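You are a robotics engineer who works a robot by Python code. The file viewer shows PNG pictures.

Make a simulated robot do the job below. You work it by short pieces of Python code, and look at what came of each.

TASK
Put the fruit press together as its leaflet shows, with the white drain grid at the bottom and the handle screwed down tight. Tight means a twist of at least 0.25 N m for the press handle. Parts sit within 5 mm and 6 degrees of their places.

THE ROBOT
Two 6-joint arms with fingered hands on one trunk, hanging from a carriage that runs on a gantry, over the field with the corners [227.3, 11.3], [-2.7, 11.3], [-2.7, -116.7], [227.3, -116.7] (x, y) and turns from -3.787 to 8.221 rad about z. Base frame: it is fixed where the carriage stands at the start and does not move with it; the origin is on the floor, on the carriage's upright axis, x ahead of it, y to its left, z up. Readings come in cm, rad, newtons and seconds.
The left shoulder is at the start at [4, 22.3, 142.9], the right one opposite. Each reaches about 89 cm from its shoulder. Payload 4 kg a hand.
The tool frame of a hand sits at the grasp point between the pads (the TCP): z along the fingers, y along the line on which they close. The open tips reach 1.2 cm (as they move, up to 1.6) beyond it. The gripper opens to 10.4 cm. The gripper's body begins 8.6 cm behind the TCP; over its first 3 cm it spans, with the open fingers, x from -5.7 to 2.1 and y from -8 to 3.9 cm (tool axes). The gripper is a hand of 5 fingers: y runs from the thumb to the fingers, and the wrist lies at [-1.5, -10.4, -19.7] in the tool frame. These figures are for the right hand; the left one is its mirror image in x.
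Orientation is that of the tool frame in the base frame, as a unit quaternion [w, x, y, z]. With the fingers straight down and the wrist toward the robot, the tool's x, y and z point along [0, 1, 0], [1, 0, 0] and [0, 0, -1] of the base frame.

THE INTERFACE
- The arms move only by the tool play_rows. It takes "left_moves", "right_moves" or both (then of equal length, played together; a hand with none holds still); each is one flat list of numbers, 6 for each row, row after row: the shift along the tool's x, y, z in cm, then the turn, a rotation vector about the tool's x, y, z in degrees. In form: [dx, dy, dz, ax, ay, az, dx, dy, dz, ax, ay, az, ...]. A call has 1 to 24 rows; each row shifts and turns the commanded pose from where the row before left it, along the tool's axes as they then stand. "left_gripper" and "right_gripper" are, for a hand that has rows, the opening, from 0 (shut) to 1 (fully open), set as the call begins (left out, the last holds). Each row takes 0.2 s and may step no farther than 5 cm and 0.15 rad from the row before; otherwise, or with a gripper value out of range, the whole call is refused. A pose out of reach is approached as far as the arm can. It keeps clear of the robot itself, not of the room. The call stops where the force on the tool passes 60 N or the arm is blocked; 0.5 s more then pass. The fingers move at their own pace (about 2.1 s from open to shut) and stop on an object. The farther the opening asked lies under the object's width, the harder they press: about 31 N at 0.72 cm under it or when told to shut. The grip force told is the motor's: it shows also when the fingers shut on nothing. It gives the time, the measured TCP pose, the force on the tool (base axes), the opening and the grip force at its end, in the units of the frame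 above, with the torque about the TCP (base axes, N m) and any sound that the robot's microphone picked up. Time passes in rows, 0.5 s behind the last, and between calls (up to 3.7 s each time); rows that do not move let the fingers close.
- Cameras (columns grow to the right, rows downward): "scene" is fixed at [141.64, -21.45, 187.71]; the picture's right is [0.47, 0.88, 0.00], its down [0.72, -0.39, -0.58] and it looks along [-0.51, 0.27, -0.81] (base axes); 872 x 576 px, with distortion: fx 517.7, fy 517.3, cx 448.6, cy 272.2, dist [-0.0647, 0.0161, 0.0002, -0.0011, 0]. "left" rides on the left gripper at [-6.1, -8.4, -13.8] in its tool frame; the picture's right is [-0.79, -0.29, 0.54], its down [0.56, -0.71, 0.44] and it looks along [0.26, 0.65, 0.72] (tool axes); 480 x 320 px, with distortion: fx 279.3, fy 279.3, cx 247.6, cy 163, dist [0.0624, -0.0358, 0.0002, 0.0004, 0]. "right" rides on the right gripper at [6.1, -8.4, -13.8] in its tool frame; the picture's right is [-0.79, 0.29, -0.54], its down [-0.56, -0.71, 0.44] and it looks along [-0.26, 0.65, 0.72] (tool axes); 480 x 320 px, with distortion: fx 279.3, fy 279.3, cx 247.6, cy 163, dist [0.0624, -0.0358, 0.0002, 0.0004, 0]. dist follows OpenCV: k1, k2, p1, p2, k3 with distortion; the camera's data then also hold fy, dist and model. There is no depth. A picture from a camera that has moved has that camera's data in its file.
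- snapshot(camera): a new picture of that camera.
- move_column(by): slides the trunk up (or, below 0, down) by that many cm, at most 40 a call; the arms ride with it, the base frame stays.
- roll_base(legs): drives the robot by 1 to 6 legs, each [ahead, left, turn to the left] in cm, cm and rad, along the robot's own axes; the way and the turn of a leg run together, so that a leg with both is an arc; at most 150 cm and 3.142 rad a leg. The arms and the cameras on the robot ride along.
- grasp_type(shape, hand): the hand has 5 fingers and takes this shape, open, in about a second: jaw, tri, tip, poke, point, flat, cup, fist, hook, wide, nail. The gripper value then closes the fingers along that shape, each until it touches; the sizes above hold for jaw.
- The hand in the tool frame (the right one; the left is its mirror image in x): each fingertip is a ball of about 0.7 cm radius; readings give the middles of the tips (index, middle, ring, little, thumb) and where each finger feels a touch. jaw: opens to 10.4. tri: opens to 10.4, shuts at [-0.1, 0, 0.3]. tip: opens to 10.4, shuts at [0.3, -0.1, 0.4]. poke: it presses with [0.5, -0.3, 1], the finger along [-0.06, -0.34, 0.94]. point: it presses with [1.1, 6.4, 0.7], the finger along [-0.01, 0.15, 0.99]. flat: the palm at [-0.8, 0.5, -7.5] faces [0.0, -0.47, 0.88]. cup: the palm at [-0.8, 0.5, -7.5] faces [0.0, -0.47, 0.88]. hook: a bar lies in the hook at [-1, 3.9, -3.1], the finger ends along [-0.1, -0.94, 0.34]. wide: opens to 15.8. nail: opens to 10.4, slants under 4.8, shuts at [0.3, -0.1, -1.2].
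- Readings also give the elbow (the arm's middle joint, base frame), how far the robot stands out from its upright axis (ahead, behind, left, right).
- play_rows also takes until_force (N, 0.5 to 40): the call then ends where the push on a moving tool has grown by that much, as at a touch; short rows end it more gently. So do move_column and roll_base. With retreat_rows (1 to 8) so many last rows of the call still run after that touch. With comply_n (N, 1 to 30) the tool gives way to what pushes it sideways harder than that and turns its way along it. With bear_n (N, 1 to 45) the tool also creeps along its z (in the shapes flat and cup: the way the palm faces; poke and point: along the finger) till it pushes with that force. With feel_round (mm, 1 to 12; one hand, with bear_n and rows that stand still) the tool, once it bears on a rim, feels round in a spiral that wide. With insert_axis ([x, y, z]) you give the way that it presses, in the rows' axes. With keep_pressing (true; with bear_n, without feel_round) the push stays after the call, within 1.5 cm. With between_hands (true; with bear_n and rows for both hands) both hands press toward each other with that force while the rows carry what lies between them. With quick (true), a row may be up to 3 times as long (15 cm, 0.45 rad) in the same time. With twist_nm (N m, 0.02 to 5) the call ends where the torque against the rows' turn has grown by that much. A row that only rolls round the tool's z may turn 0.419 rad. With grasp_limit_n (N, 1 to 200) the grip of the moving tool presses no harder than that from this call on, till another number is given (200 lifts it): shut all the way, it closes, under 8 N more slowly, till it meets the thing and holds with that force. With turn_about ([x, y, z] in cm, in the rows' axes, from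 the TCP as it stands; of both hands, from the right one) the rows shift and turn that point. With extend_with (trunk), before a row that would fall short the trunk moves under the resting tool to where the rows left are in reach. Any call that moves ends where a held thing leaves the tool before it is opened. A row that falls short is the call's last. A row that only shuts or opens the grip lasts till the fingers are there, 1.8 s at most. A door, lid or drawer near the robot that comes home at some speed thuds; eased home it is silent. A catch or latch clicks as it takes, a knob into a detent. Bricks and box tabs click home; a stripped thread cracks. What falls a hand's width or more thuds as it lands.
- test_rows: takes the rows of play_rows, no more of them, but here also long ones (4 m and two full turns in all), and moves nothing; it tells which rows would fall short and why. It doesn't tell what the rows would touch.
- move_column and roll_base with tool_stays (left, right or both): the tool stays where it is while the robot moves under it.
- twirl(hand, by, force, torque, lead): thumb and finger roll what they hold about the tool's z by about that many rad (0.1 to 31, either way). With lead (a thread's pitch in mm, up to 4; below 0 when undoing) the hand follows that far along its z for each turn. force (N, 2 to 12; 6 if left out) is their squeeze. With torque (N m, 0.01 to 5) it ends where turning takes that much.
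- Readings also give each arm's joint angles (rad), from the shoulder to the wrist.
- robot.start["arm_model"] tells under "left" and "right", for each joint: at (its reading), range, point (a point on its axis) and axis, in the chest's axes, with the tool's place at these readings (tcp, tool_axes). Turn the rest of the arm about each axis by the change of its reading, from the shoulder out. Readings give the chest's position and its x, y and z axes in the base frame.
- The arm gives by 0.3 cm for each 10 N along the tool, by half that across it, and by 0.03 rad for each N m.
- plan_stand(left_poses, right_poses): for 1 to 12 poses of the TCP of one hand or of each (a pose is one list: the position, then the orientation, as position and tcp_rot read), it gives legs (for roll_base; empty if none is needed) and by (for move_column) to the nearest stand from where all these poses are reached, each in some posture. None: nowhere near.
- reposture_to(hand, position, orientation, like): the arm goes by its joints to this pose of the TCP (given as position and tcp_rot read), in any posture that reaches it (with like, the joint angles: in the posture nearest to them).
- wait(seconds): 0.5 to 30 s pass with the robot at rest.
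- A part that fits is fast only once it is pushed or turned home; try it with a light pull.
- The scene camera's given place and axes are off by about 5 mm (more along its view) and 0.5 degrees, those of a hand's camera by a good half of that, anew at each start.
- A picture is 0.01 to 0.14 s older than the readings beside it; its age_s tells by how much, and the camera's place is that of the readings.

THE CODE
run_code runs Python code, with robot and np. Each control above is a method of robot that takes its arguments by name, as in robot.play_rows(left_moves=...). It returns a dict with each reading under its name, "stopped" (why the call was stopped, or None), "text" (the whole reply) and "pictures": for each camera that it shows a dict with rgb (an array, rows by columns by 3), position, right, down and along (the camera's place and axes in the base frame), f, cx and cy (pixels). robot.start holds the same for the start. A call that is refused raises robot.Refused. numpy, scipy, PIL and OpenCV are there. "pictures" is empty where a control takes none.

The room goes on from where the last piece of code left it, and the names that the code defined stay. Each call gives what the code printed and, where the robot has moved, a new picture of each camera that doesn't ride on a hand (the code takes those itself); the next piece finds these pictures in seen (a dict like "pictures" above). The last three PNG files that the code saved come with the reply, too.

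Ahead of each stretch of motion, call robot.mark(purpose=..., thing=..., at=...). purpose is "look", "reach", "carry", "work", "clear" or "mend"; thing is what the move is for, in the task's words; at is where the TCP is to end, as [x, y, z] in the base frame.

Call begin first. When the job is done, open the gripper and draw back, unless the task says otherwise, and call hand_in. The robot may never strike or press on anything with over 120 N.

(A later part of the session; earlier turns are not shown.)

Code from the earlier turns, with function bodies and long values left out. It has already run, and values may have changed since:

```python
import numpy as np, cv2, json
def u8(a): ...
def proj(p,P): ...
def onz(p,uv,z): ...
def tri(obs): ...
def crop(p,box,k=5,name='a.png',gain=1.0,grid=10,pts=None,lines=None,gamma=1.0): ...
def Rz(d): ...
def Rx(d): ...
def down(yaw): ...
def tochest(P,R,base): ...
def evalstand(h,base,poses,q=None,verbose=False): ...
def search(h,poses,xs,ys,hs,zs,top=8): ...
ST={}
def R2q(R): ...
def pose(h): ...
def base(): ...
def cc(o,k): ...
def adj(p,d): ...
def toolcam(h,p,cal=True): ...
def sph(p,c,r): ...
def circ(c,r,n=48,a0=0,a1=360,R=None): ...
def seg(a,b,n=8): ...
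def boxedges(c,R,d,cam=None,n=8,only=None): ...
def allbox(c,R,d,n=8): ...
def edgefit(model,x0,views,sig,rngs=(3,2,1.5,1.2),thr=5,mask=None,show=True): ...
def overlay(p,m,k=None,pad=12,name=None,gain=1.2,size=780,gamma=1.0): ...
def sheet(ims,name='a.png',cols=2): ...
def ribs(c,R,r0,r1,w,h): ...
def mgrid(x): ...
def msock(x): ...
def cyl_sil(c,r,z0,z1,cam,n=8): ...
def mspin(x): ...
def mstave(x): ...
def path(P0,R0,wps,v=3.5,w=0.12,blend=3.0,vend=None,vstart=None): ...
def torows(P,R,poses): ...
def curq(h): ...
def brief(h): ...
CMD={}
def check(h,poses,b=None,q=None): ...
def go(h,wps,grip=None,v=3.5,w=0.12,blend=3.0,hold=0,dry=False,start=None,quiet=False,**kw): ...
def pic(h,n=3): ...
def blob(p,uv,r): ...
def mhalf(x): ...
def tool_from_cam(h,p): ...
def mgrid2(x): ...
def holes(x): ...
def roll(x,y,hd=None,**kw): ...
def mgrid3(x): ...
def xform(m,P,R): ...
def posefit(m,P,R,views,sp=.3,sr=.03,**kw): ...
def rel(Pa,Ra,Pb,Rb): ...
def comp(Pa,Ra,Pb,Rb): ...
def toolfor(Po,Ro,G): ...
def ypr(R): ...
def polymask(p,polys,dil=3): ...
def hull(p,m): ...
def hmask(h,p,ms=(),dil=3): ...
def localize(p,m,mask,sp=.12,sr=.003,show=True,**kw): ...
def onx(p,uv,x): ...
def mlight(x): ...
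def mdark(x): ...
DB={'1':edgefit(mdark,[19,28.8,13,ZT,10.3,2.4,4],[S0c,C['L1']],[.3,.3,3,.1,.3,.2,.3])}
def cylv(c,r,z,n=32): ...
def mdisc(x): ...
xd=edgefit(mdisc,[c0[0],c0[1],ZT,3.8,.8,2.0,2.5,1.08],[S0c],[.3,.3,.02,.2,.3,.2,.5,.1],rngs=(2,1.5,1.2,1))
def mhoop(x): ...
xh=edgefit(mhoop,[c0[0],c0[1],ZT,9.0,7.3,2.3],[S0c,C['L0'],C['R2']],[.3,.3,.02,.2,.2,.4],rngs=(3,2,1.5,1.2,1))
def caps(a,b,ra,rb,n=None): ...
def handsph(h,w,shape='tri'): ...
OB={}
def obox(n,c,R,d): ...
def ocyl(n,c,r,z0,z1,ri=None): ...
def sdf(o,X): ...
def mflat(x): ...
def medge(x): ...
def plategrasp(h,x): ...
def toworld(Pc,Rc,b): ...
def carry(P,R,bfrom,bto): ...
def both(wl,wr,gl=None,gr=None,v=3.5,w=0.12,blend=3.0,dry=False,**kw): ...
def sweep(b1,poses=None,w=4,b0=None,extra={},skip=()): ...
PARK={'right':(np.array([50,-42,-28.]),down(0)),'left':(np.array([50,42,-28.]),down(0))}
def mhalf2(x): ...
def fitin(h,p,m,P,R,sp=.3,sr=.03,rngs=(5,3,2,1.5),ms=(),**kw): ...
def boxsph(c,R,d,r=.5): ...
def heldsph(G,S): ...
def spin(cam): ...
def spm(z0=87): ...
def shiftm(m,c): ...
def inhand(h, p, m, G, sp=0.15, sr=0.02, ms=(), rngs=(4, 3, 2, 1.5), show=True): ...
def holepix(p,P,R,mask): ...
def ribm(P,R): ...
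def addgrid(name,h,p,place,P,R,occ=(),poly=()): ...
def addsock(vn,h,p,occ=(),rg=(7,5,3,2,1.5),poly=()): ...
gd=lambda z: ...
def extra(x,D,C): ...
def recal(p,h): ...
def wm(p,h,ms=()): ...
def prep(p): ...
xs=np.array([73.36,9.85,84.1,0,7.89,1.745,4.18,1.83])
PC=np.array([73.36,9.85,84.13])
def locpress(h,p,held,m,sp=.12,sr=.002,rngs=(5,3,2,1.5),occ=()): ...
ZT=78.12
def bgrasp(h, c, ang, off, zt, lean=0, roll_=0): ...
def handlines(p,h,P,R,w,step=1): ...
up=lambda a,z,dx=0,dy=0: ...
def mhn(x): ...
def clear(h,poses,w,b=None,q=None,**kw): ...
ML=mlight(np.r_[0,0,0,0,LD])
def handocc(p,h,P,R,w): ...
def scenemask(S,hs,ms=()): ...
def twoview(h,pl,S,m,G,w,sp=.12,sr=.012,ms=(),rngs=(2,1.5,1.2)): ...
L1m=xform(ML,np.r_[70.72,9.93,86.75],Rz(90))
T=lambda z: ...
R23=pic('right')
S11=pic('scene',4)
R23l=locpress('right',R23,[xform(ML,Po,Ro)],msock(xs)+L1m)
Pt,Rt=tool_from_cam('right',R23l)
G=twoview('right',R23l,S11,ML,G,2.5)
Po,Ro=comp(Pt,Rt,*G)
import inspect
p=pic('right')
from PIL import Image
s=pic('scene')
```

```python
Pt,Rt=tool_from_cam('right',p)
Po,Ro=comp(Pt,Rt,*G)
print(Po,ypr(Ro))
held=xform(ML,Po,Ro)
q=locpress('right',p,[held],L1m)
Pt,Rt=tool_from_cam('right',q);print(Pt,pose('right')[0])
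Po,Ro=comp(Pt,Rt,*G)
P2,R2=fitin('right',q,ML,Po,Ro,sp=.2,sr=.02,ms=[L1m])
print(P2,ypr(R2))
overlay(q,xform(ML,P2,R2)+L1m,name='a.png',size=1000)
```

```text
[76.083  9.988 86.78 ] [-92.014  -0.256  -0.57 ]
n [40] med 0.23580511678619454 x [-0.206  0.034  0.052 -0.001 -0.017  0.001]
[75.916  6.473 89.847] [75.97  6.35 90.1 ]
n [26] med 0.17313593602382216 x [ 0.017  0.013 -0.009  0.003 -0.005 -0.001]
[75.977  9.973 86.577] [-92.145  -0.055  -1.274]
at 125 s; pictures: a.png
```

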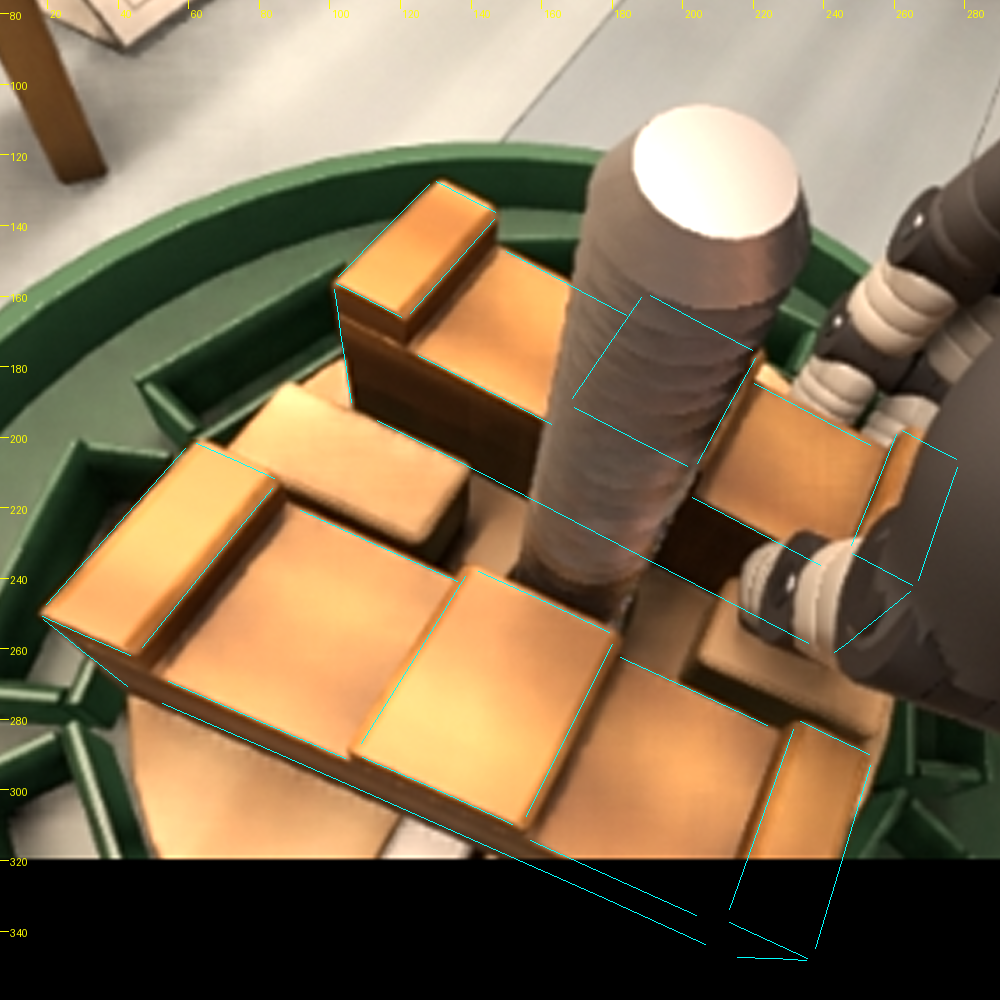

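```python
print(onz(p,np.array([[1190/3,190/3],[1270/3,232/3],[1060/3,118/3]]),0))
print(OB['spout'],OB['DB1'],OB['handle'],OB['bowl'],OB['rim'])
print(PARK, base(), pose('left')[0], ypr(pose('left')[1]), curq('left'),curq('right'))
print(DB, xd, xh)
obox('L2',(75.98,9.93,88.9),Rz(90),(10.3,2.52,4.37))
# left hand on DB1
for off,lean in((3.5,10),(3.3,15),(3.0,20)):
    g=bgrasp('left',np.array([18.86,28.75]),192.5,off,ZT+4.22-1.0,lean)
    pl=bgrasp('left',np.array([PC[0],PC[1]-2.55]),180,off,90.2+4.22-1.0,lean)
    print(off,lean,ypr(g[1]),clear('left',[up(g,z) for z in(8,4,0)],5,skip=['DB1']),clear('left',[up(pl,z) for z in (10,6,3,0)],3.4))
print(search('left',[up(g,14),g],range(35,80,8),range(-40,-10,6),[80,90,100,110],[135,143]))
print(search('left',[up(pl,14),pl],range(85,125,8),range(-58,-30,6),[80,90,100,110],[135,143]))
```

```text
[[ 317.213  -82.439    0.   ]
 [ 317.836 -108.783    0.   ]
 [ 317.916  -40.071    0.   ]]
('box', array([73.35, -3.5 , 85.  ]), array([[1., 0., 0.],
       [0., 1., 0.],
       [0., 0., 1.]]), array([2.5, 2.5, 1.1])) ('box', array([18.86 , 28.745, 80.27 ]), array([[ 0.976, -0.217,  0.   ],
       [ 0.217,  0.976,  0.   ],
       [ 0.   ,  0.   ,  1.   ]]), array([5.15 , 1.225, 2.15 ])) ('box', array([37.5, -4.3, 80.3]), array([[ 0.999,  0.035,  0.   ],
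       [-0.035,  0.999,  0.   ],
       [ 0.   ,  0.   ,  1.   ]]), array([10.5,  1.8,  2. ])) ('cyl', array([73.36,  9.85]), 12.0, 83.0, 84.0, None) ('cyl', array([73.36,  9.85]), 12.3, 83.0, 86.2, 11.5)
{'right': (array([ 50., -42., -28.]), array([[ 0.,  1.,  0.],
       [ 1.,  0.,  0.],
       [ 0.,  0., -1.]])), 'left': (array([ 50.,  42., -28.]), array([[ 0.,  1.,  0.],
       [ 1.,  0.,  0.],
       [ 0.,  0., -1.]]))} (11.04, -34.02, np.float64(91.00850327653544), 143.01) [-30.01  14.88 112.61] [-178.74     0.344 -179.996] [ 0.159  0.675  2.093  0.588 -1.51   0.325] [-0.094  0.7    1.325  0.087 -1.058  1.752]
{'1': array([18.86 , 28.745, 12.539, 78.061, 10.263,  2.491,  4.224])} [121.487  -3.624  78.3     3.804   0.389   1.891   1.153   1.022] [119.445  13.709  77.891   9.072   7.295   2.407]
3.5 10 [-167.5   10.  -180. ] [(2.0, 'table', 'middle', 2), (5.0, 's4', 'cam', 2), (5.58, 'labelbox', 'wrist', 2), (6.74, 'sill', 'index', 0)] [(0.94, 'spindle', 'index', 2), (1.2, 'L1', 'middle', 3), (3.85, 'L2', 'index', 3), (4.71, 'hB', 'thumb', 3)]
3.3 15 [-167.5   15.  -180. ] [(1.92, 'table', 'middle', 2), (4.98, 'labelbox', 'wrist', 2), (5.74, 's4', 'cam', 2), (6.77, 'sill', 'index', 0)] [(0.76, 'spindle', 'index', 1), (1.06, 'L1', 'middle', 3), (3.69, 'L2', 'index', 3), (4.59, 'hB', 'thumb', 3)]
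3.0 20 [-167.5   20.  -180. ] [(1.85, 'table', 'middle', 2), (4.42, 'labelbox', 'wrist', 2), (6.41, 's4', 'cam', 2), (6.77, 'sill', 'index', 0)] [(0.46, 'spindle', 'index', 3), (0.97, 'L1', 'middle', 3), (3.47, 'L2', 'index', 3), (4.44, 'hB', 'thumb', 3)]
[(np.float64(0.76), 51, -34, 80, 135), (np.float64(0.75), 67, -16, 100, 135), (np.float64(0.73), 59, -28, 90, 135), (np.float64(0.7), 59, -22, 100, 135), (np.float64(0.69), 59, -16, 100, 143), (np.float64(0.69), 51, -28, 90, 135), (np.float64(0.69), 43, -34, 80, 135), (np.float64(0.68), 67, -16, 110, 135)]
[(np.float64(0.75), 101, -58, 80, 143), (np.float64(0.72), 117, -46, 90, 143), (np.float64(0.7), 109, -58, 80, 135), (np.float64(0.69), 109, -46, 90, 143), (np.float64(0.68), 109, -52, 90, 143), (np.float64(0.67), 117, -40, 100, 143), (np.float64(0.66), 109, -52, 80, 143), (np.float64(0.66), 93, -58, 80, 143)]
at 125 s; pictures: none, as the robot has not moved
```

```python
robot.mark(purpose='carry',thing='second light block',at=[76.1,6.35,90.1])
P0,R0=pose('right');c=np.array([75.98,9.95,P0[2]])
P1=c+Rz(2)@(P0-c)+[-.04,0,0];R1=Rz(2)@R0
print(P1, clear('right',[(P1+[0,0,z],R1) for z in (0.1,1,2,3.5)],3.1,skip=['L2']))
CMD.clear()
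r=go('right',[(P1,R1)])
robot.mark(purpose='clear',thing='second light block',at=[76.1,5.5,94.0])
r=go('right',[(P1+[0,0,.12],R1)],grip=.30,hold=2)
print(r['text'][:900])
```

```text
[76.056  6.352 90.1  ] [(0.42, 'L1', 'thumb', 0), (0.72, 'hB', 'thumb', 0), (1.93, 'spindle', 'thumb', 0), (2.16, 'plates', 'middle', 0)]
right t 125.6 P [75.94  6.32 90.14] yaw 2.4 z-axis [-0.059  0.236 -0.97 ] F [0.1, -0.7, -0.7] T [-0.04, -0.01, 0.03] w 1.71 g 31.1 stopped: None
    right_touch: [[0.7, 1.24, 0.39], [-1.05, 1.1, 0.4], -, -, [0.1, -1.58, 0.18]]
    right joints allow a turn about the tool's z of: [1.396, -1.047]
right t 126.7 P [75.96  6.52 90.2 ] yaw 2.4 z-axis [-0.059  0.239 -0.969] F [-0.4, 0.0, -0.1] T [0.02, -0.01, -0.01] w 3.21 g 0.1 stopped: None
    left_mean force: [0.28, -0.12, 0.03]
    right_mean force: [0.25, -0.08, -0.54]
    right joints allow a turn about the tool's z of: [1.396, -1.047]
time_s: 126.7
left_position: [-30.02, 14.89, 112.62]
left_tcp_rot: [0.003, -0.011, 1.0, 0.0]
left_contact_force: [0.5, -0.6, -1.4]
left_mean force: [0.28, -0.12, 0.03]
left_torque: [0.01, -0.02, -0.03]
left_width: 2.74
left_gripper_force: 0.1
left_shape: tri
left_fingertips: [[-0.69, 2.19, 0.39], [1.01, 2.03, 0.34], [2.66, -0.72, -5.48], [4.23, -0.94, -6.27], [-0.06, -2.21, 0.31]]
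left_joint angles: [0.159, 0.675, 0.0, 2.093, 0.588, -1.51, 0.325]
left_elbow: [-32.99, -23.75, 116.7]
right_position: [75.96, 6.52, 90.2]
right_tcp_rot: [-0.105, 0.689, 0.714, 0.066]
right_contact_force: [-0.4, 0.0, -0.1]
right_mean force: [0.25, -0.08, -0.54]
right_torque: [0.02, -0.01, -0.01]
right_width: 3.21
right_gripper_force: 0.1
right_shape: tri
right_fingertips: [[0.72, 2.38, 0.38], [-0.99, 2.26, 0.41], [-2.71, -0.6, -6.19], [-4.18, -0.88, -6.73], [0.0, -2.56, 0.28]]
right_joint angles: [-0.103, 0.709
at 127 s; pictures: scene
```

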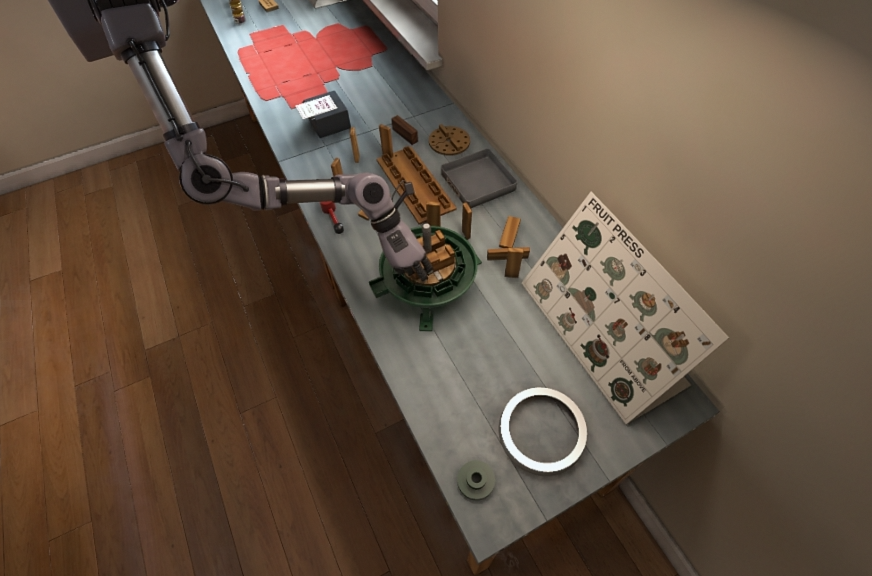

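```python
gD=bgrasp('left',np.array([18.86,28.75]),192.54,3.5,ZT+4.22-1.0,10)
for B in[(55,-24,91,143.),(55,-20,91,143.),(50,-20,91,143.),(55,-18,96,143.)]:
    print(B,evalstand('left',B,[up(gD,22),up(gD,10),gD])[0])
B1=(53,-20,91,143.)
b0=base()
pre=up(gD,21)
Lw=toworld(*tochest(*pre,B1),b0);print(Lw[0])
P1,R1=CMD['right']
wr=[(P1+[0,0,4.5],R1),(P1+[1.5,1.5,10],R1),(np.array([72,17,110.]),down(40))]
ps=both([Lw],wr,dry=True,blend=2)
print(clear('right',ps['right'],3.2,skip=['L2']),clear('left',ps['left'],5))
sweep(B1,{'left':Lw,'right':wr[-1]},w=5)
```

```text
(55, -24, 91, 143.0) 0.6629552656177149
(55, -20, 91, 143.0) 0.5264163374540576
(50, -20, 91, 143.0) 0.47727841225630385
(55, -18, 96, 143.0) 0.5314390449773434
[-26.534  13.965 102.35 ]
left 11 True (np.float64(0.43), np.float64(0.24), array([-0.001,  0.461,  1.988,  0.389, -1.284,  0.45 ]))
right 11 True (np.float64(0.59), np.float64(0.23), array([ 0.236,  0.825,  1.598,  0.328, -1.414,  0.885]))
[(0.85, 'spindle', 'thumb', 3), (1.13, 'L1', 'thumb', 0), (2.34, 'hB', 'thumb', 0), (3.78, 'plates', 'middle', 0)] [(21.17, 'sill', 'index', 7), (23.01, 'table', 'middle', 7), (25.45, 'labelbox', 'thumb', 10), (30.9, 'wall', 'index', 0)]
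sweep left [(7.36, 'sill', 'index', 0), (14.57, 'labelbox', 'thumb', 0), (15.07, 's4', 'thumb', 0)]
sweep right [(10.72, 'spindle', 'thumb', 0), (10.81, 'leafback', 'index', 0), (11.13, 'leaflet', 'index', 0)]
at 127 s; pictures: none, as the robot has not moved
```

```python
B1=(55,-24,91,143.)
Lw=toworld(*tochest(*pre,B1),b0)
wr=[(P1+[0,0,5],R1),(P1+[1.5,-.5,12],R1),(np.array([68,14,112.]),down(45))]
ps=both([Lw],wr,dry=True,blend=2)
print(clear('right',ps['right'],3.2,skip=['L2']),clear('left',ps['left'],5))
robot.mark(purpose='clear',thing='second light block',at=[68,14,112])
r=both([Lw],wr,gl=.5,blend=2)
p=pic('right');Image.fromarray(u8(p['rgb'])).resize((1440,960),Image.BICUBIC).save('a.png');pAfterL2=p
sweep(B1,w=5)
```

```text
left 12 True (np.float64(0.44), np.float64(0.25), array([ 0.131,  0.451,  1.829,  0.42 , -1.271,  0.377]))
right 12 True (np.float64(0.58), np.float64(0.1), array([ 0.034,  0.987,  1.863,  0.46 , -1.429,  1.035]))
[(1.16, 'L1', 'thumb', 0), (1.93, 'spindle', 'thumb', 0), (2.39, 'hB', 'thumb', 0), (3.83, 'plates', 'middle', 0)] [(17.2, 'sill', 'index', 11), (23.01, 'table', 'middle', 7), (27.11, 'labelbox', 'thumb', 11), (27.77, 'wall', 'index', 7)]
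left t 129.6 P [-28.62  17.93 102.28] yaw 102.4 z-axis [ 0.169  0.034 -0.985] F [0.5, -0.1, 0.2] T [0.04, -0.01, -0.01] w 4.89 g 0.1 stopped: None
    left joints allow a turn about the tool's z of: [1.92, -1.745]
    right joints allow a turn about the tool's z of: [0.873, -0.349]
right t 129.6 P [ 68.16  14.05 112.  ] yaw 44.7 z-axis [-0.003 -0.001 -1.   ] F [-0.5, 0.4, 0.4] T [0.0, 0.02, 0.01] w 3.16 g 0.0 stopped: None
    left joints allow a turn about the tool's z of: [1.92, -1.745]
    right joints allow a turn about the tool's z of: [0.873, -0.349]
sweep left [(7.37, 'sill', 'index', 0), (14.92, 'labelbox', 'thumb', 0), (15.05, 's4', 'thumb', 0)]
sweep right [(11.78, 'spindle', 'thumb', 0), (17.74, 'leafback', 'index', 0), (17.98, 'leaflet', 'index', 0)]
at 130 s; pictures: scene, a.png
```

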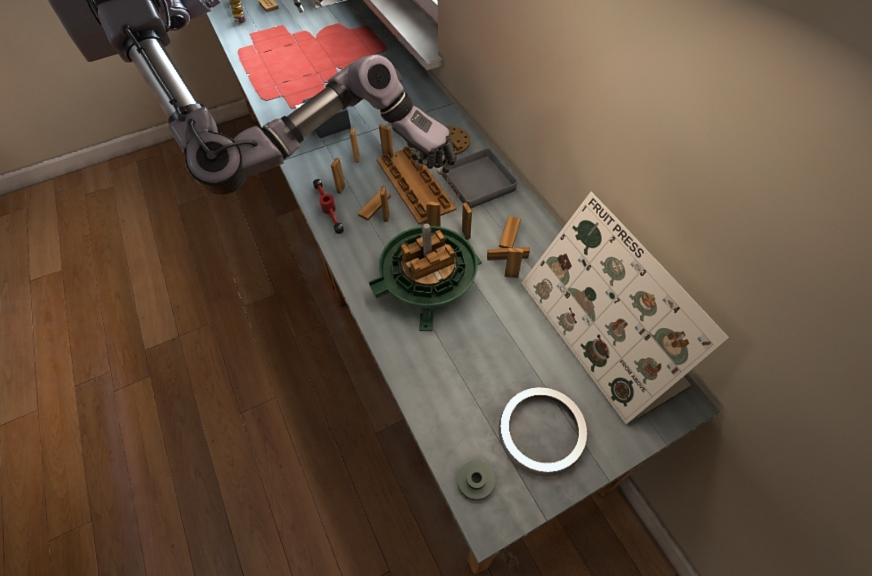

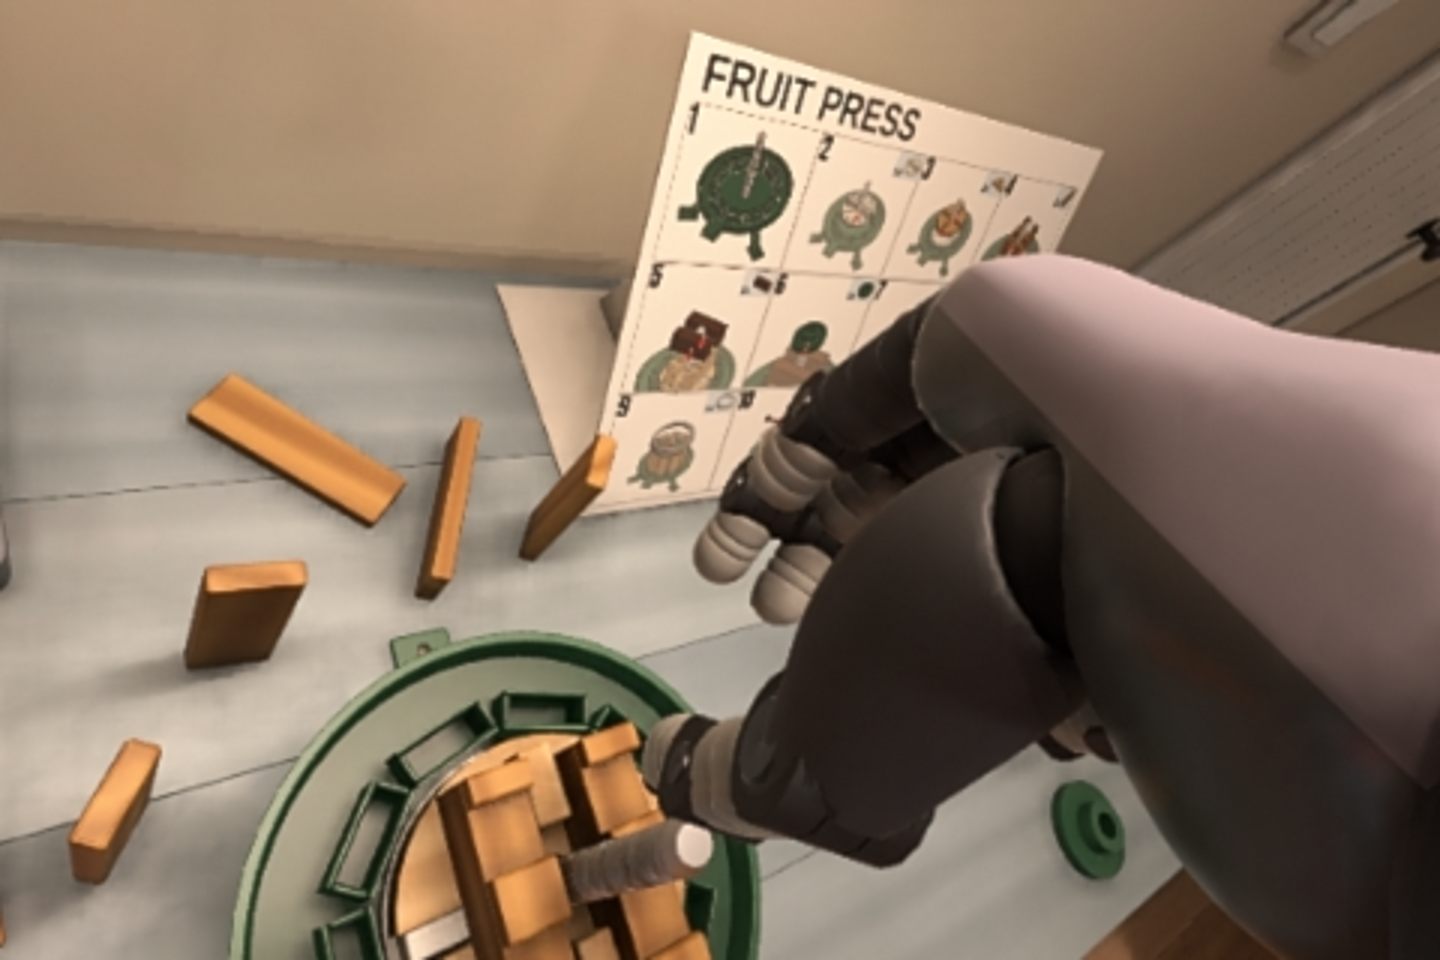

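```python
crop(p,(160,70,240,150),k=11,name='a.png',gamma=.7)
s=pic('scene')
L2m=xform(ML,np.array([75.98,9.93,86.78]),Rz(-90))
Pa,Ra=posefit(ML,np.array([75.98,9.93,86.78]),Rz(-90),[s,dict(p,mask=hmask('right',p))],.3,.03);print(Pa,ypr(Ra))
Pb,Rb=posefit(ML,np.array([70.7,9.93,86.78]),Rz(90),[s,dict(p,mask=hmask('right',p))],.3,.03);print(Pb,ypr(Rb))
overlay(s,xform(ML,Pa,Ra)+xform(ML,Pb,Rb),name='b.png')
print(onz(p,np.array([[203.,104.],[207,112]]),ZT))
```

```text
n [48, 23] med 0.2580207914766278 x [-0.104 -0.087 -0.029 -0.024  0.003  0.007]
[75.876  9.843 86.751] [-89.624  -1.37   -0.174]
n [44, 26] med 0.22487796755192413 x [ 0.009  0.023 -0.001 -0.008 -0.001 -0.001]
[70.709  9.953 86.779] [89.916  0.469 -0.039]
[[94.205 47.16  78.12 ]
 [94.473 44.888 78.12 ]]
at 130 s; pictures: a.png, b.png
```

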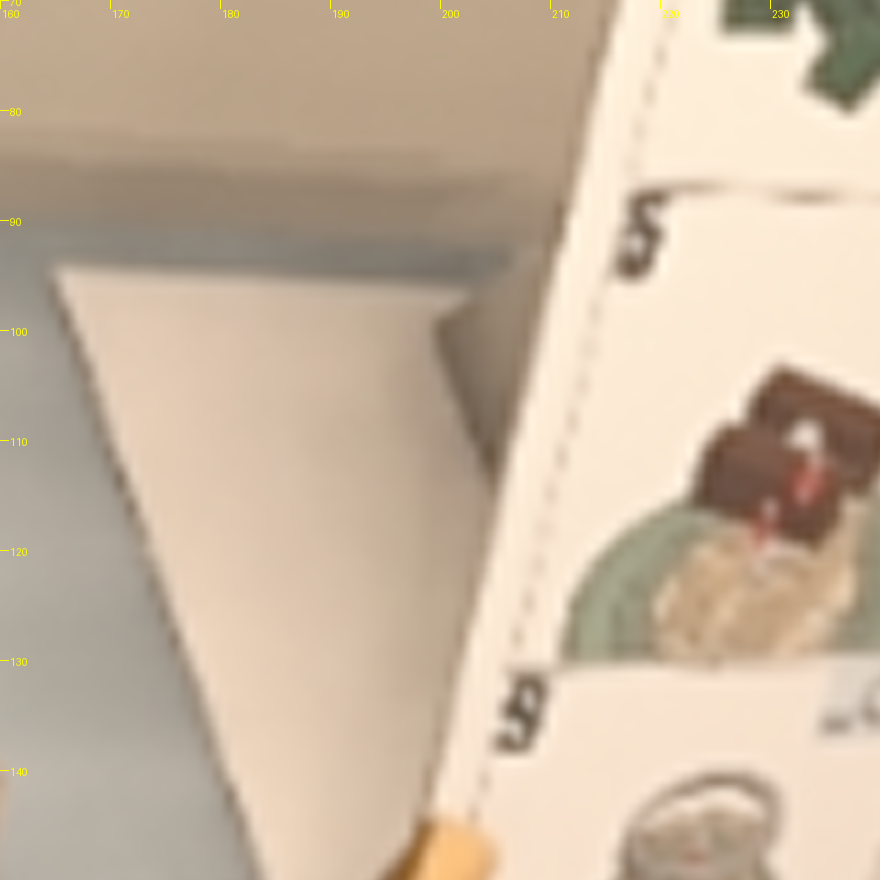

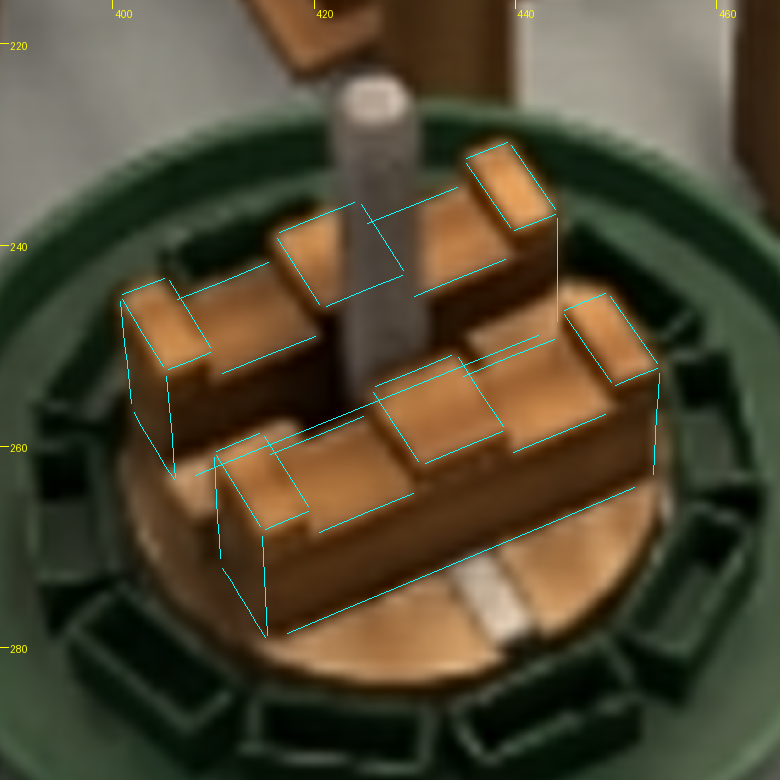

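```python
L1P=(np.array([70.71,9.94,86.78]),Rz(90));L2P=(np.array([75.92,9.88,86.78]),Rz(-90))
L1m=xform(ML,*L1P);L2m=xform(ML,*L2P);obox('L2',(75.92,9.88,88.9),Rz(90),(10.3,2.52,4.37))
robot.mark(purpose='reach',thing='first dark block',at=list(np.round(gD[0],1)))
r=roll(*B1[:3])
p=pic('left');s=pic('scene')
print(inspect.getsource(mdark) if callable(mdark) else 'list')
Image.fromarray(u8(p['rgb'])).resize((1440,960),Image.BICUBIC).save('a.png')
print(pose('left')[0],pre[0])
```

```text
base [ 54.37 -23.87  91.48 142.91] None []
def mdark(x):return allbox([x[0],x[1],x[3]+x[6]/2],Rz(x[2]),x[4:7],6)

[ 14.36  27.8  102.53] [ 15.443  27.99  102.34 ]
at 132 s; pictures: scene, a.png
```

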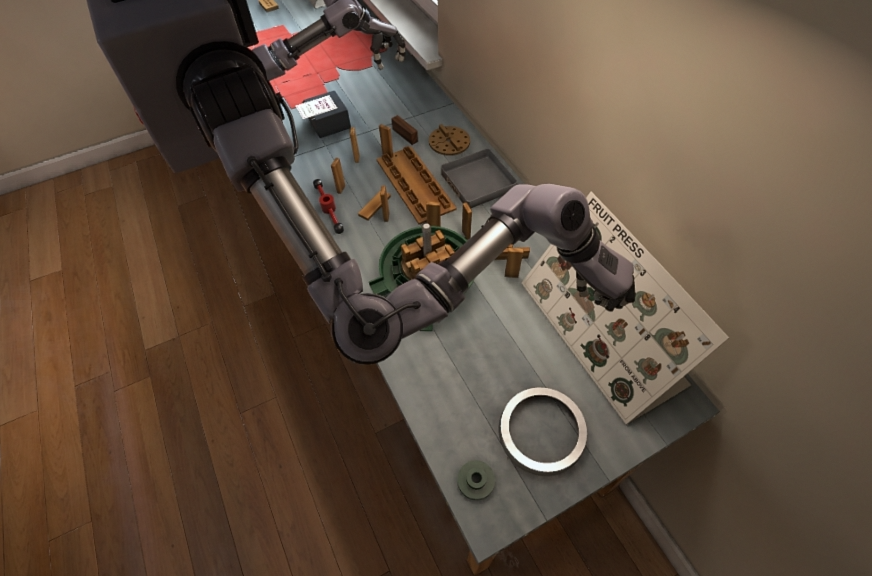

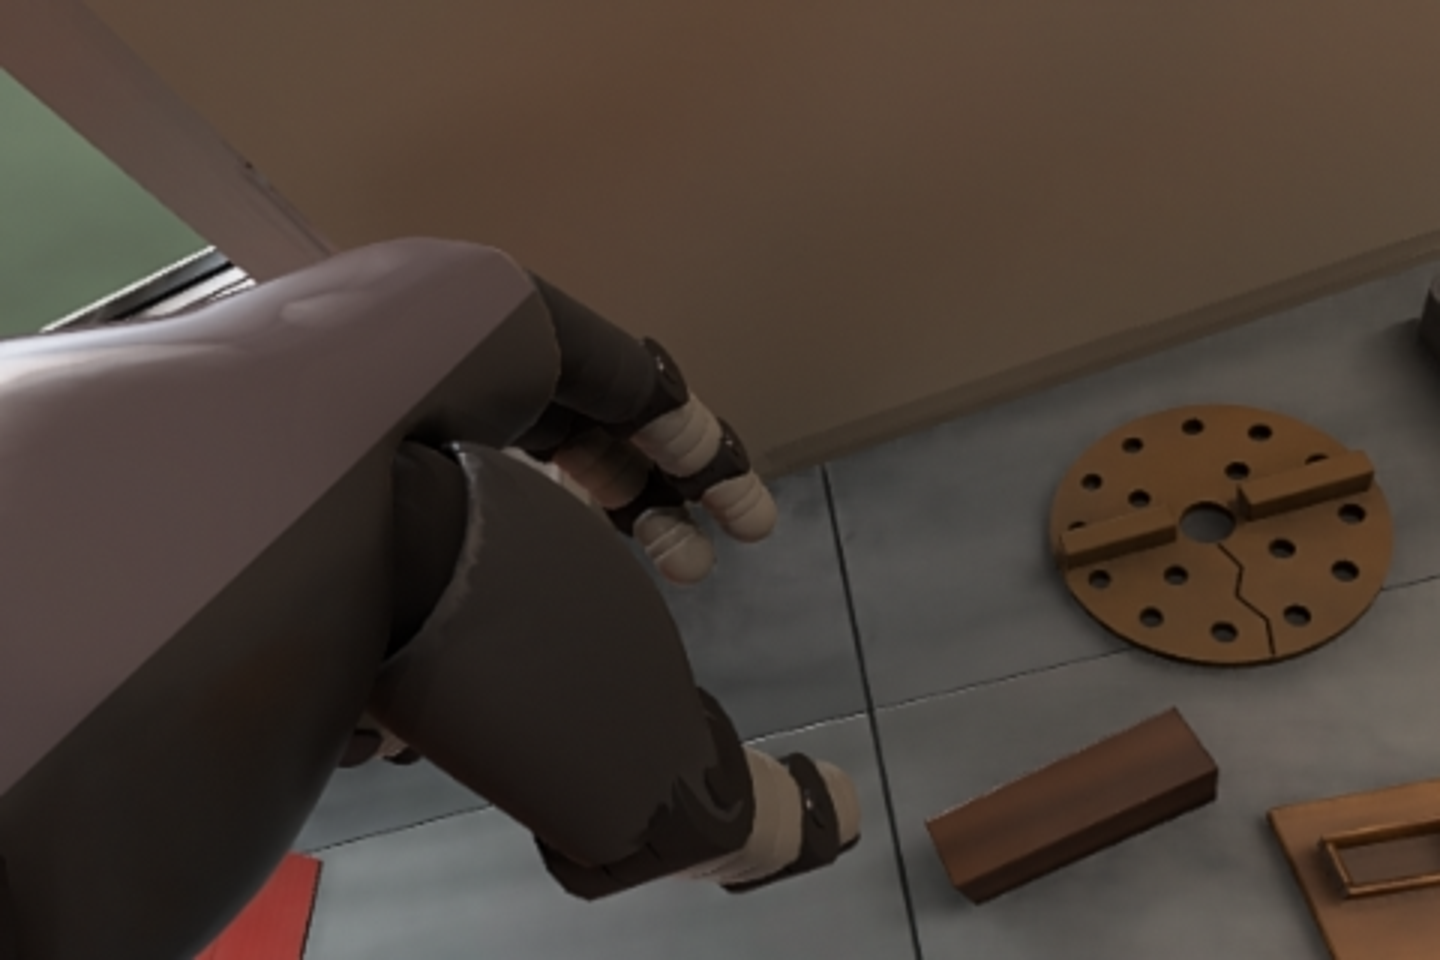

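```python
MD=allbox([0,0,4.22/2],np.eye(3),[10.27,2.49,4.22],8)
Pd,Rd=posefit(MD,np.array([18.86,28.745,ZT]),Rz(12.54),[dict(p,mask=hmask('left',p)),s],.3,.02);print(Pd,ypr(Rd))
overlay(p,xform(MD,Pd,Rd),name='a.png',gain=1.8)
gD=bgrasp('left',Pd,180+ypr(Rd)[0],3.5,ZT+4.22-1.0,10);print(gD[0])
CMD.clear()
ps=go('left',[up(gD,8),gD],dry=True,v=3)
print(clear('left',ps,4.9,skip=['DB1']))
```

```text
n [56, 70] med 0.09989742475904834 x [ 0.152 -0.061  0.055 -0.005 -0.004  0.004]
[19.012 28.684 78.175] [12.756 -0.169 -0.317]
[15.599 27.911 81.34 ]
rows 9 ok True (np.float64(0.64), np.float64(0.32), array([ 0.178,  0.24 ,  1.171,  0.361, -0.702,  0.096]))
[(2.0, 'table', 'middle', 8), (4.9, 's4', 'cam', 8), (5.57, 'labelbox', 'wrist', 8), (6.86, 'sill', 'index', 4)]
at 132 s; pictures: a.png
```

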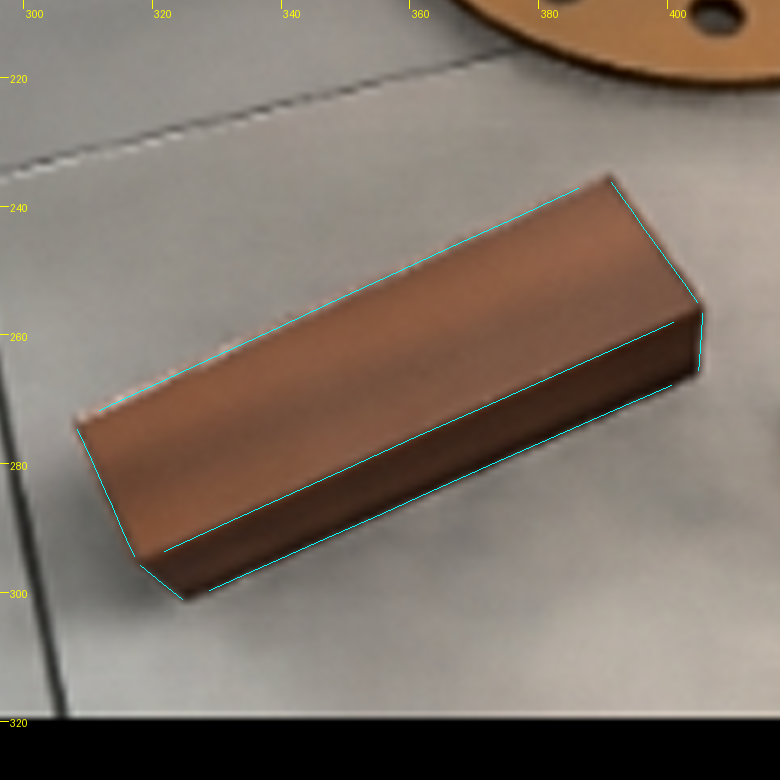

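```python
gD=(gD[0]+gD[1][:,1]*.1,gD[1])
r=go('left',[up(gD,8),gD],v=3,grip=.42)
p=pic('left')
q=p
Pd2,Rd2=fitin('left',p,MD,Pd,Rd);print(Pd2,ypr(Rd2))
Pt,Rt=tool_from_cam('left',p);G=rel(Pt,Rt,Pd2,Rd2);print(G[0],G[0]+G[1]@[-3.5,0,3.22],G[1])
overlay(p,xform(MD,Pd2,Rd2),name='a.png',gain=1.8,size=900)
```

```text
left t 134.8 P [15.55 27.91 81.28] yaw 102.7 z-axis [ 0.171  0.035 -0.985] F [0.3, -0.2, 0.6] T [-0.04, -0.01, 0.0] w 4.43 g 0.2 stopped: None
    left joints allow a turn about the tool's z of: [0.873, -1.745]
n [33] med 0.15855955362866914 x [-0.252 -0.066  0.251 -0.017  0.016  0.009]
[18.76  28.618 78.426] [13.241  0.921 -1.056]
[-2.768 -0.004  3.345] [ 0.06   0.014 -0.479] [[-0.982  0.012 -0.189]
 [ 0.01   1.     0.016]
 [ 0.189  0.014 -0.982]]
at 135 s; pictures: scene, a.png
```

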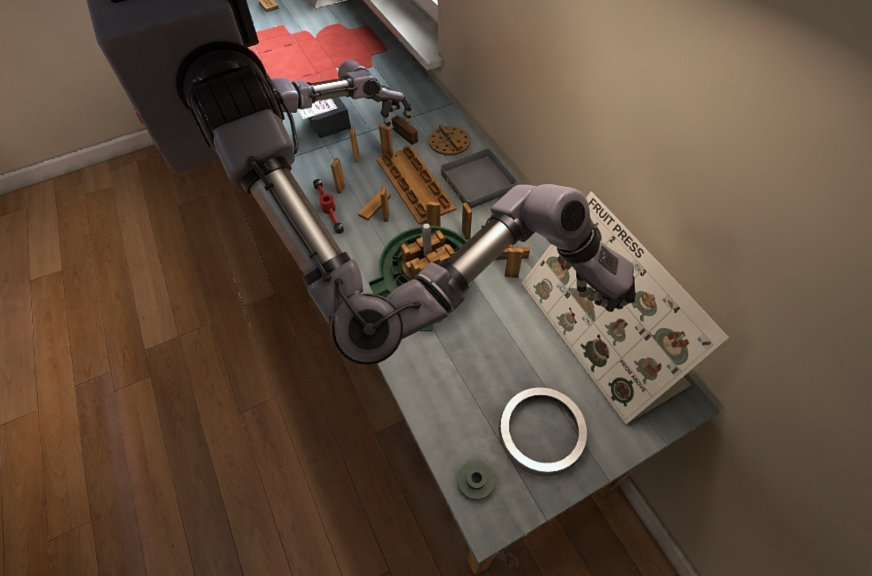

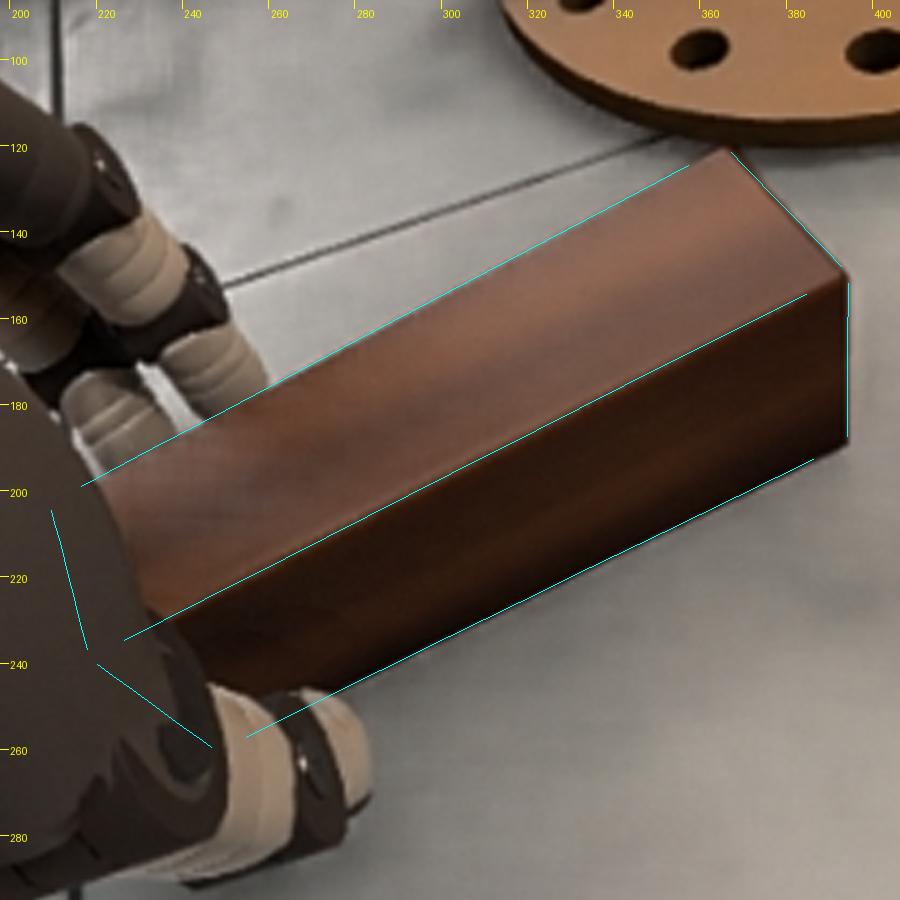

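```python
r=go('left',[],grip=0,hold=4)
p0=pic('left')
OB.pop('DB1')
robot.mark(purpose='carry',thing='first dark block',at=[69.9,7.3,93.4])
print(check('left',path(*gD,[up(gD,24)])))
if ST['left_width']>1.3:
    r=go('left',[up(gD,24)])
    p=pic('left')
    G=inhand('left',p,MD,G);print(G[0],G[0]+G[1]@[-3.5,0,3.22],G[1])
    Pt,Rt=tool_from_cam('left',p);Po,Ro=comp(Pt,Rt,*G);print(ypr(Ro))
    overlay(p,xform(MD,Po,Ro),name='a.png',gain=1.8,size=900)
```

```text
left t 136.8 P [15.54 27.91 81.29] yaw 102.7 z-axis [ 0.171  0.035 -0.985] F [0.2, 0.4, 0.1] T [-0.01, -0.02, 0.03] w 1.74 g 30.3 stopped: None
    left_mean force: [0.05, 0.26, 0.09]
    left_touch: [[-0.7, 1.21, 0.36], [1.01, 1.17, 0.25], -, -, [0.13, -1.37, 0.26]]
    right_mean force: [0.11, -0.03, 0.02]
    left joints allow a turn about the tool's z of: [0.873, -1.745]
(True, (np.float64(0.62), np.float64(0.34), array([ 0.167,  0.443,  1.897,  0.413, -1.369,  0.399])))
left t 139.2 P [ 15.48  27.97 105.2 ] yaw 102.7 z-axis [ 0.169  0.035 -0.985] F [0.3, -0.4, -0.6] T [0.02, 0.03, 0.03] w 1.75 g 30.8 stopped: None
    left_touch: [[-0.7, 1.11, 0.37], [0.95, 1.21, 0.25], -, -, [0.12, -1.41, 0.35]]
    left joints allow a turn about the tool's z of: [1.92, -1.571]
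n [33] med 0.2350476841364178 x [-0.031 -0.256  0.12  -0.004  0.03   0.007]
[-2.602 -0.217  3.293] [ 0.11  -0.231 -0.613] [[-0.976  0.019 -0.218]
 [ 0.017  1.     0.014]
 [ 0.218  0.01  -0.976]]
[13.687  2.718 -0.954]
at 139 s; pictures: scene, a.png
```

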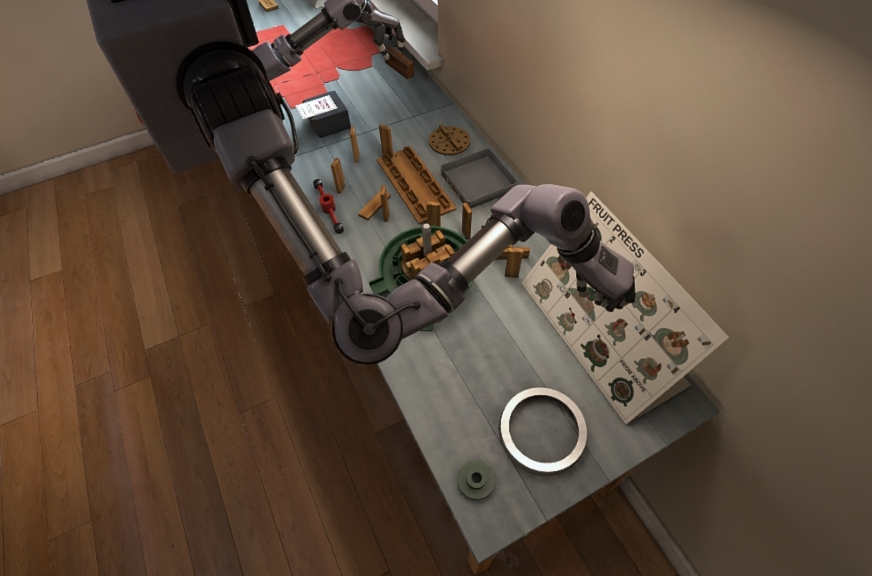

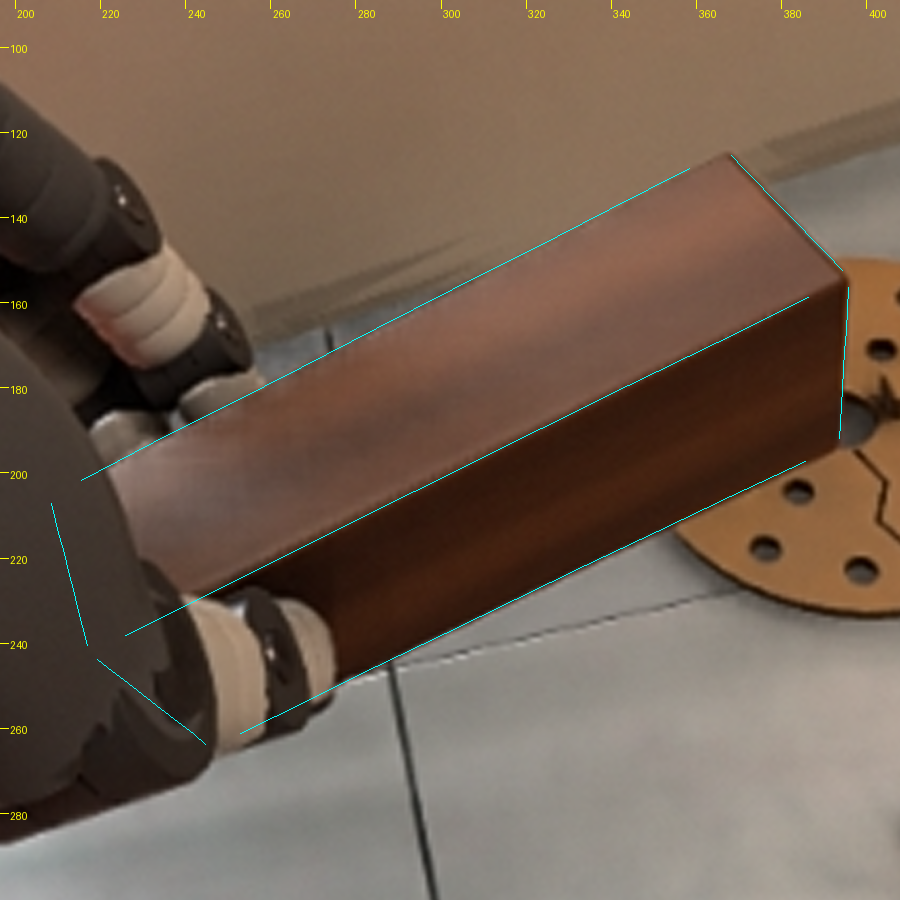

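```python
GD1=G
camR=np.array([6.1,-8.4,-13.8]);axR=np.array([[-0.79,0.29,-0.54],[-0.56,-0.71,0.44],[-0.26,0.65,0.72]])
def lookpose(phi,D,hc,hd,pitch,rl):
    # hand heading hd, fingers pitched forward from straight down by pitch, rolled by rl about the heading
    R=Rz(hd)@Rx(rl)@down(0)@Rx(-pitch)
    c=np.r_[PC[0]+D*np.cos(np.radians(phi)),PC[1]+D*np.sin(np.radians(phi)),ZT+hc]
    return c-R@camR,R
def camview(P,R,X):
    d=(X-(P+R@camR))@R@axR.T;return np.c_[247.6+279.3*d[:,0]/d[:,2],163+279.3*d[:,1]/d[:,2]]
Xb=np.array([[PC[0],PC[1],ZT+1],[PC[0]+9,PC[1]+5,ZT+1],[PC[0]-6,PC[1]-6,ZT+1]])
cands=[]
for phi in(0,10,20):
  for D in(36,42):
    for hc in(9,11):
      for hd in(130,145,160,175):
        for pitch in(35,45,55):
          for rl in(-30,-15,0,15):
            g=lookpose(phi,D,hc,hd+phi,pitch,rl);u=camview(*g,Xb)
            if u[:,0].min()<25 or u[:,0].max()>215 or u[:,1].min()<20 or u[:,1].max()>300:continue
            c=clear('right',[g],4,top=1)[0]
            if c[0]>1.3:cands.append(((phi,D,hc,hd,pitch,rl),g,c))
print(len(cands),R2q(cands[0][1][1]) if cands else None, down(0)@Rx(-40))
for c in cands[:60:4]:print(c[0],c[1][0],c[2])
```

```text
106 [-0.10963588353117495, -0.6677476930904772, 0.6706214103281061, 0.30390774163259926] [[ 0.     0.766  0.643]
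 [ 1.     0.     0.   ]
 [ 0.     0.643 -0.766]]
(0, 36, 9, 175, 35, -15) [95.28  18.682 82.434] (1.94, 'table', 'thumb', 0)
(0, 36, 9, 175, 55, -30) [93.805 17.033 89.274] (3.65, 'hoop', 'cam', 0)
(0, 36, 11, 160, 35, 0) [97.542 20.643 82.634] (2.08, 'table', 'thumb', 0)
(0, 36, 11, 175, 45, -30) [94.349 18.383 88.863] (5.94, 'hoop', 'cam', 0)
(0, 36, 11, 175, 55, -30) [93.805 17.033 91.274] (5.65, 'hoop', 'cam', 0)
(0, 42, 9, 160, 55, -30) [102.194  20.814  89.274] (3.94, 'hoop', 'cam', 0)
(0, 42, 9, 175, 45, -15) [100.322  18.072  85.011] (4.19, 'table', 'thumb', 0)
(0, 42, 9, 175, 55, 0) [99.831 17.332 86.086] (4.02, 'hoop', 'wrist', 0)
(0, 42, 11, 175, 35, -15) [101.28   18.682  84.434] (3.94, 'table', 'thumb', 0)
(0, 42, 11, 175, 45, 0) [100.254  17.295  85.302] (4.41, 'table', 'thumb', 0)
(0, 42, 11, 175, 55, 0) [99.831 17.332 88.086] (5.91, 'hoop', 'wrist', 0)
(10, 36, 9, 175, 35, -15) [93.413 22.354 82.434] (1.94, 'table', 'thumb', 0)
(10, 36, 9, 175, 55, -30) [92.247 20.474 89.274] (3.64, 'hoop', 'cam', 0)
(10, 36, 11, 160, 35, 0) [95.301 24.678 82.634] (2.08, 'table', 'thumb', 0)
(10, 36, 11, 175, 45, -30) [92.548 21.898 88.863] (5.93, 'hoop', 'cam', 0)
at 139 s; pictures: none, as the robot has not moved
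```

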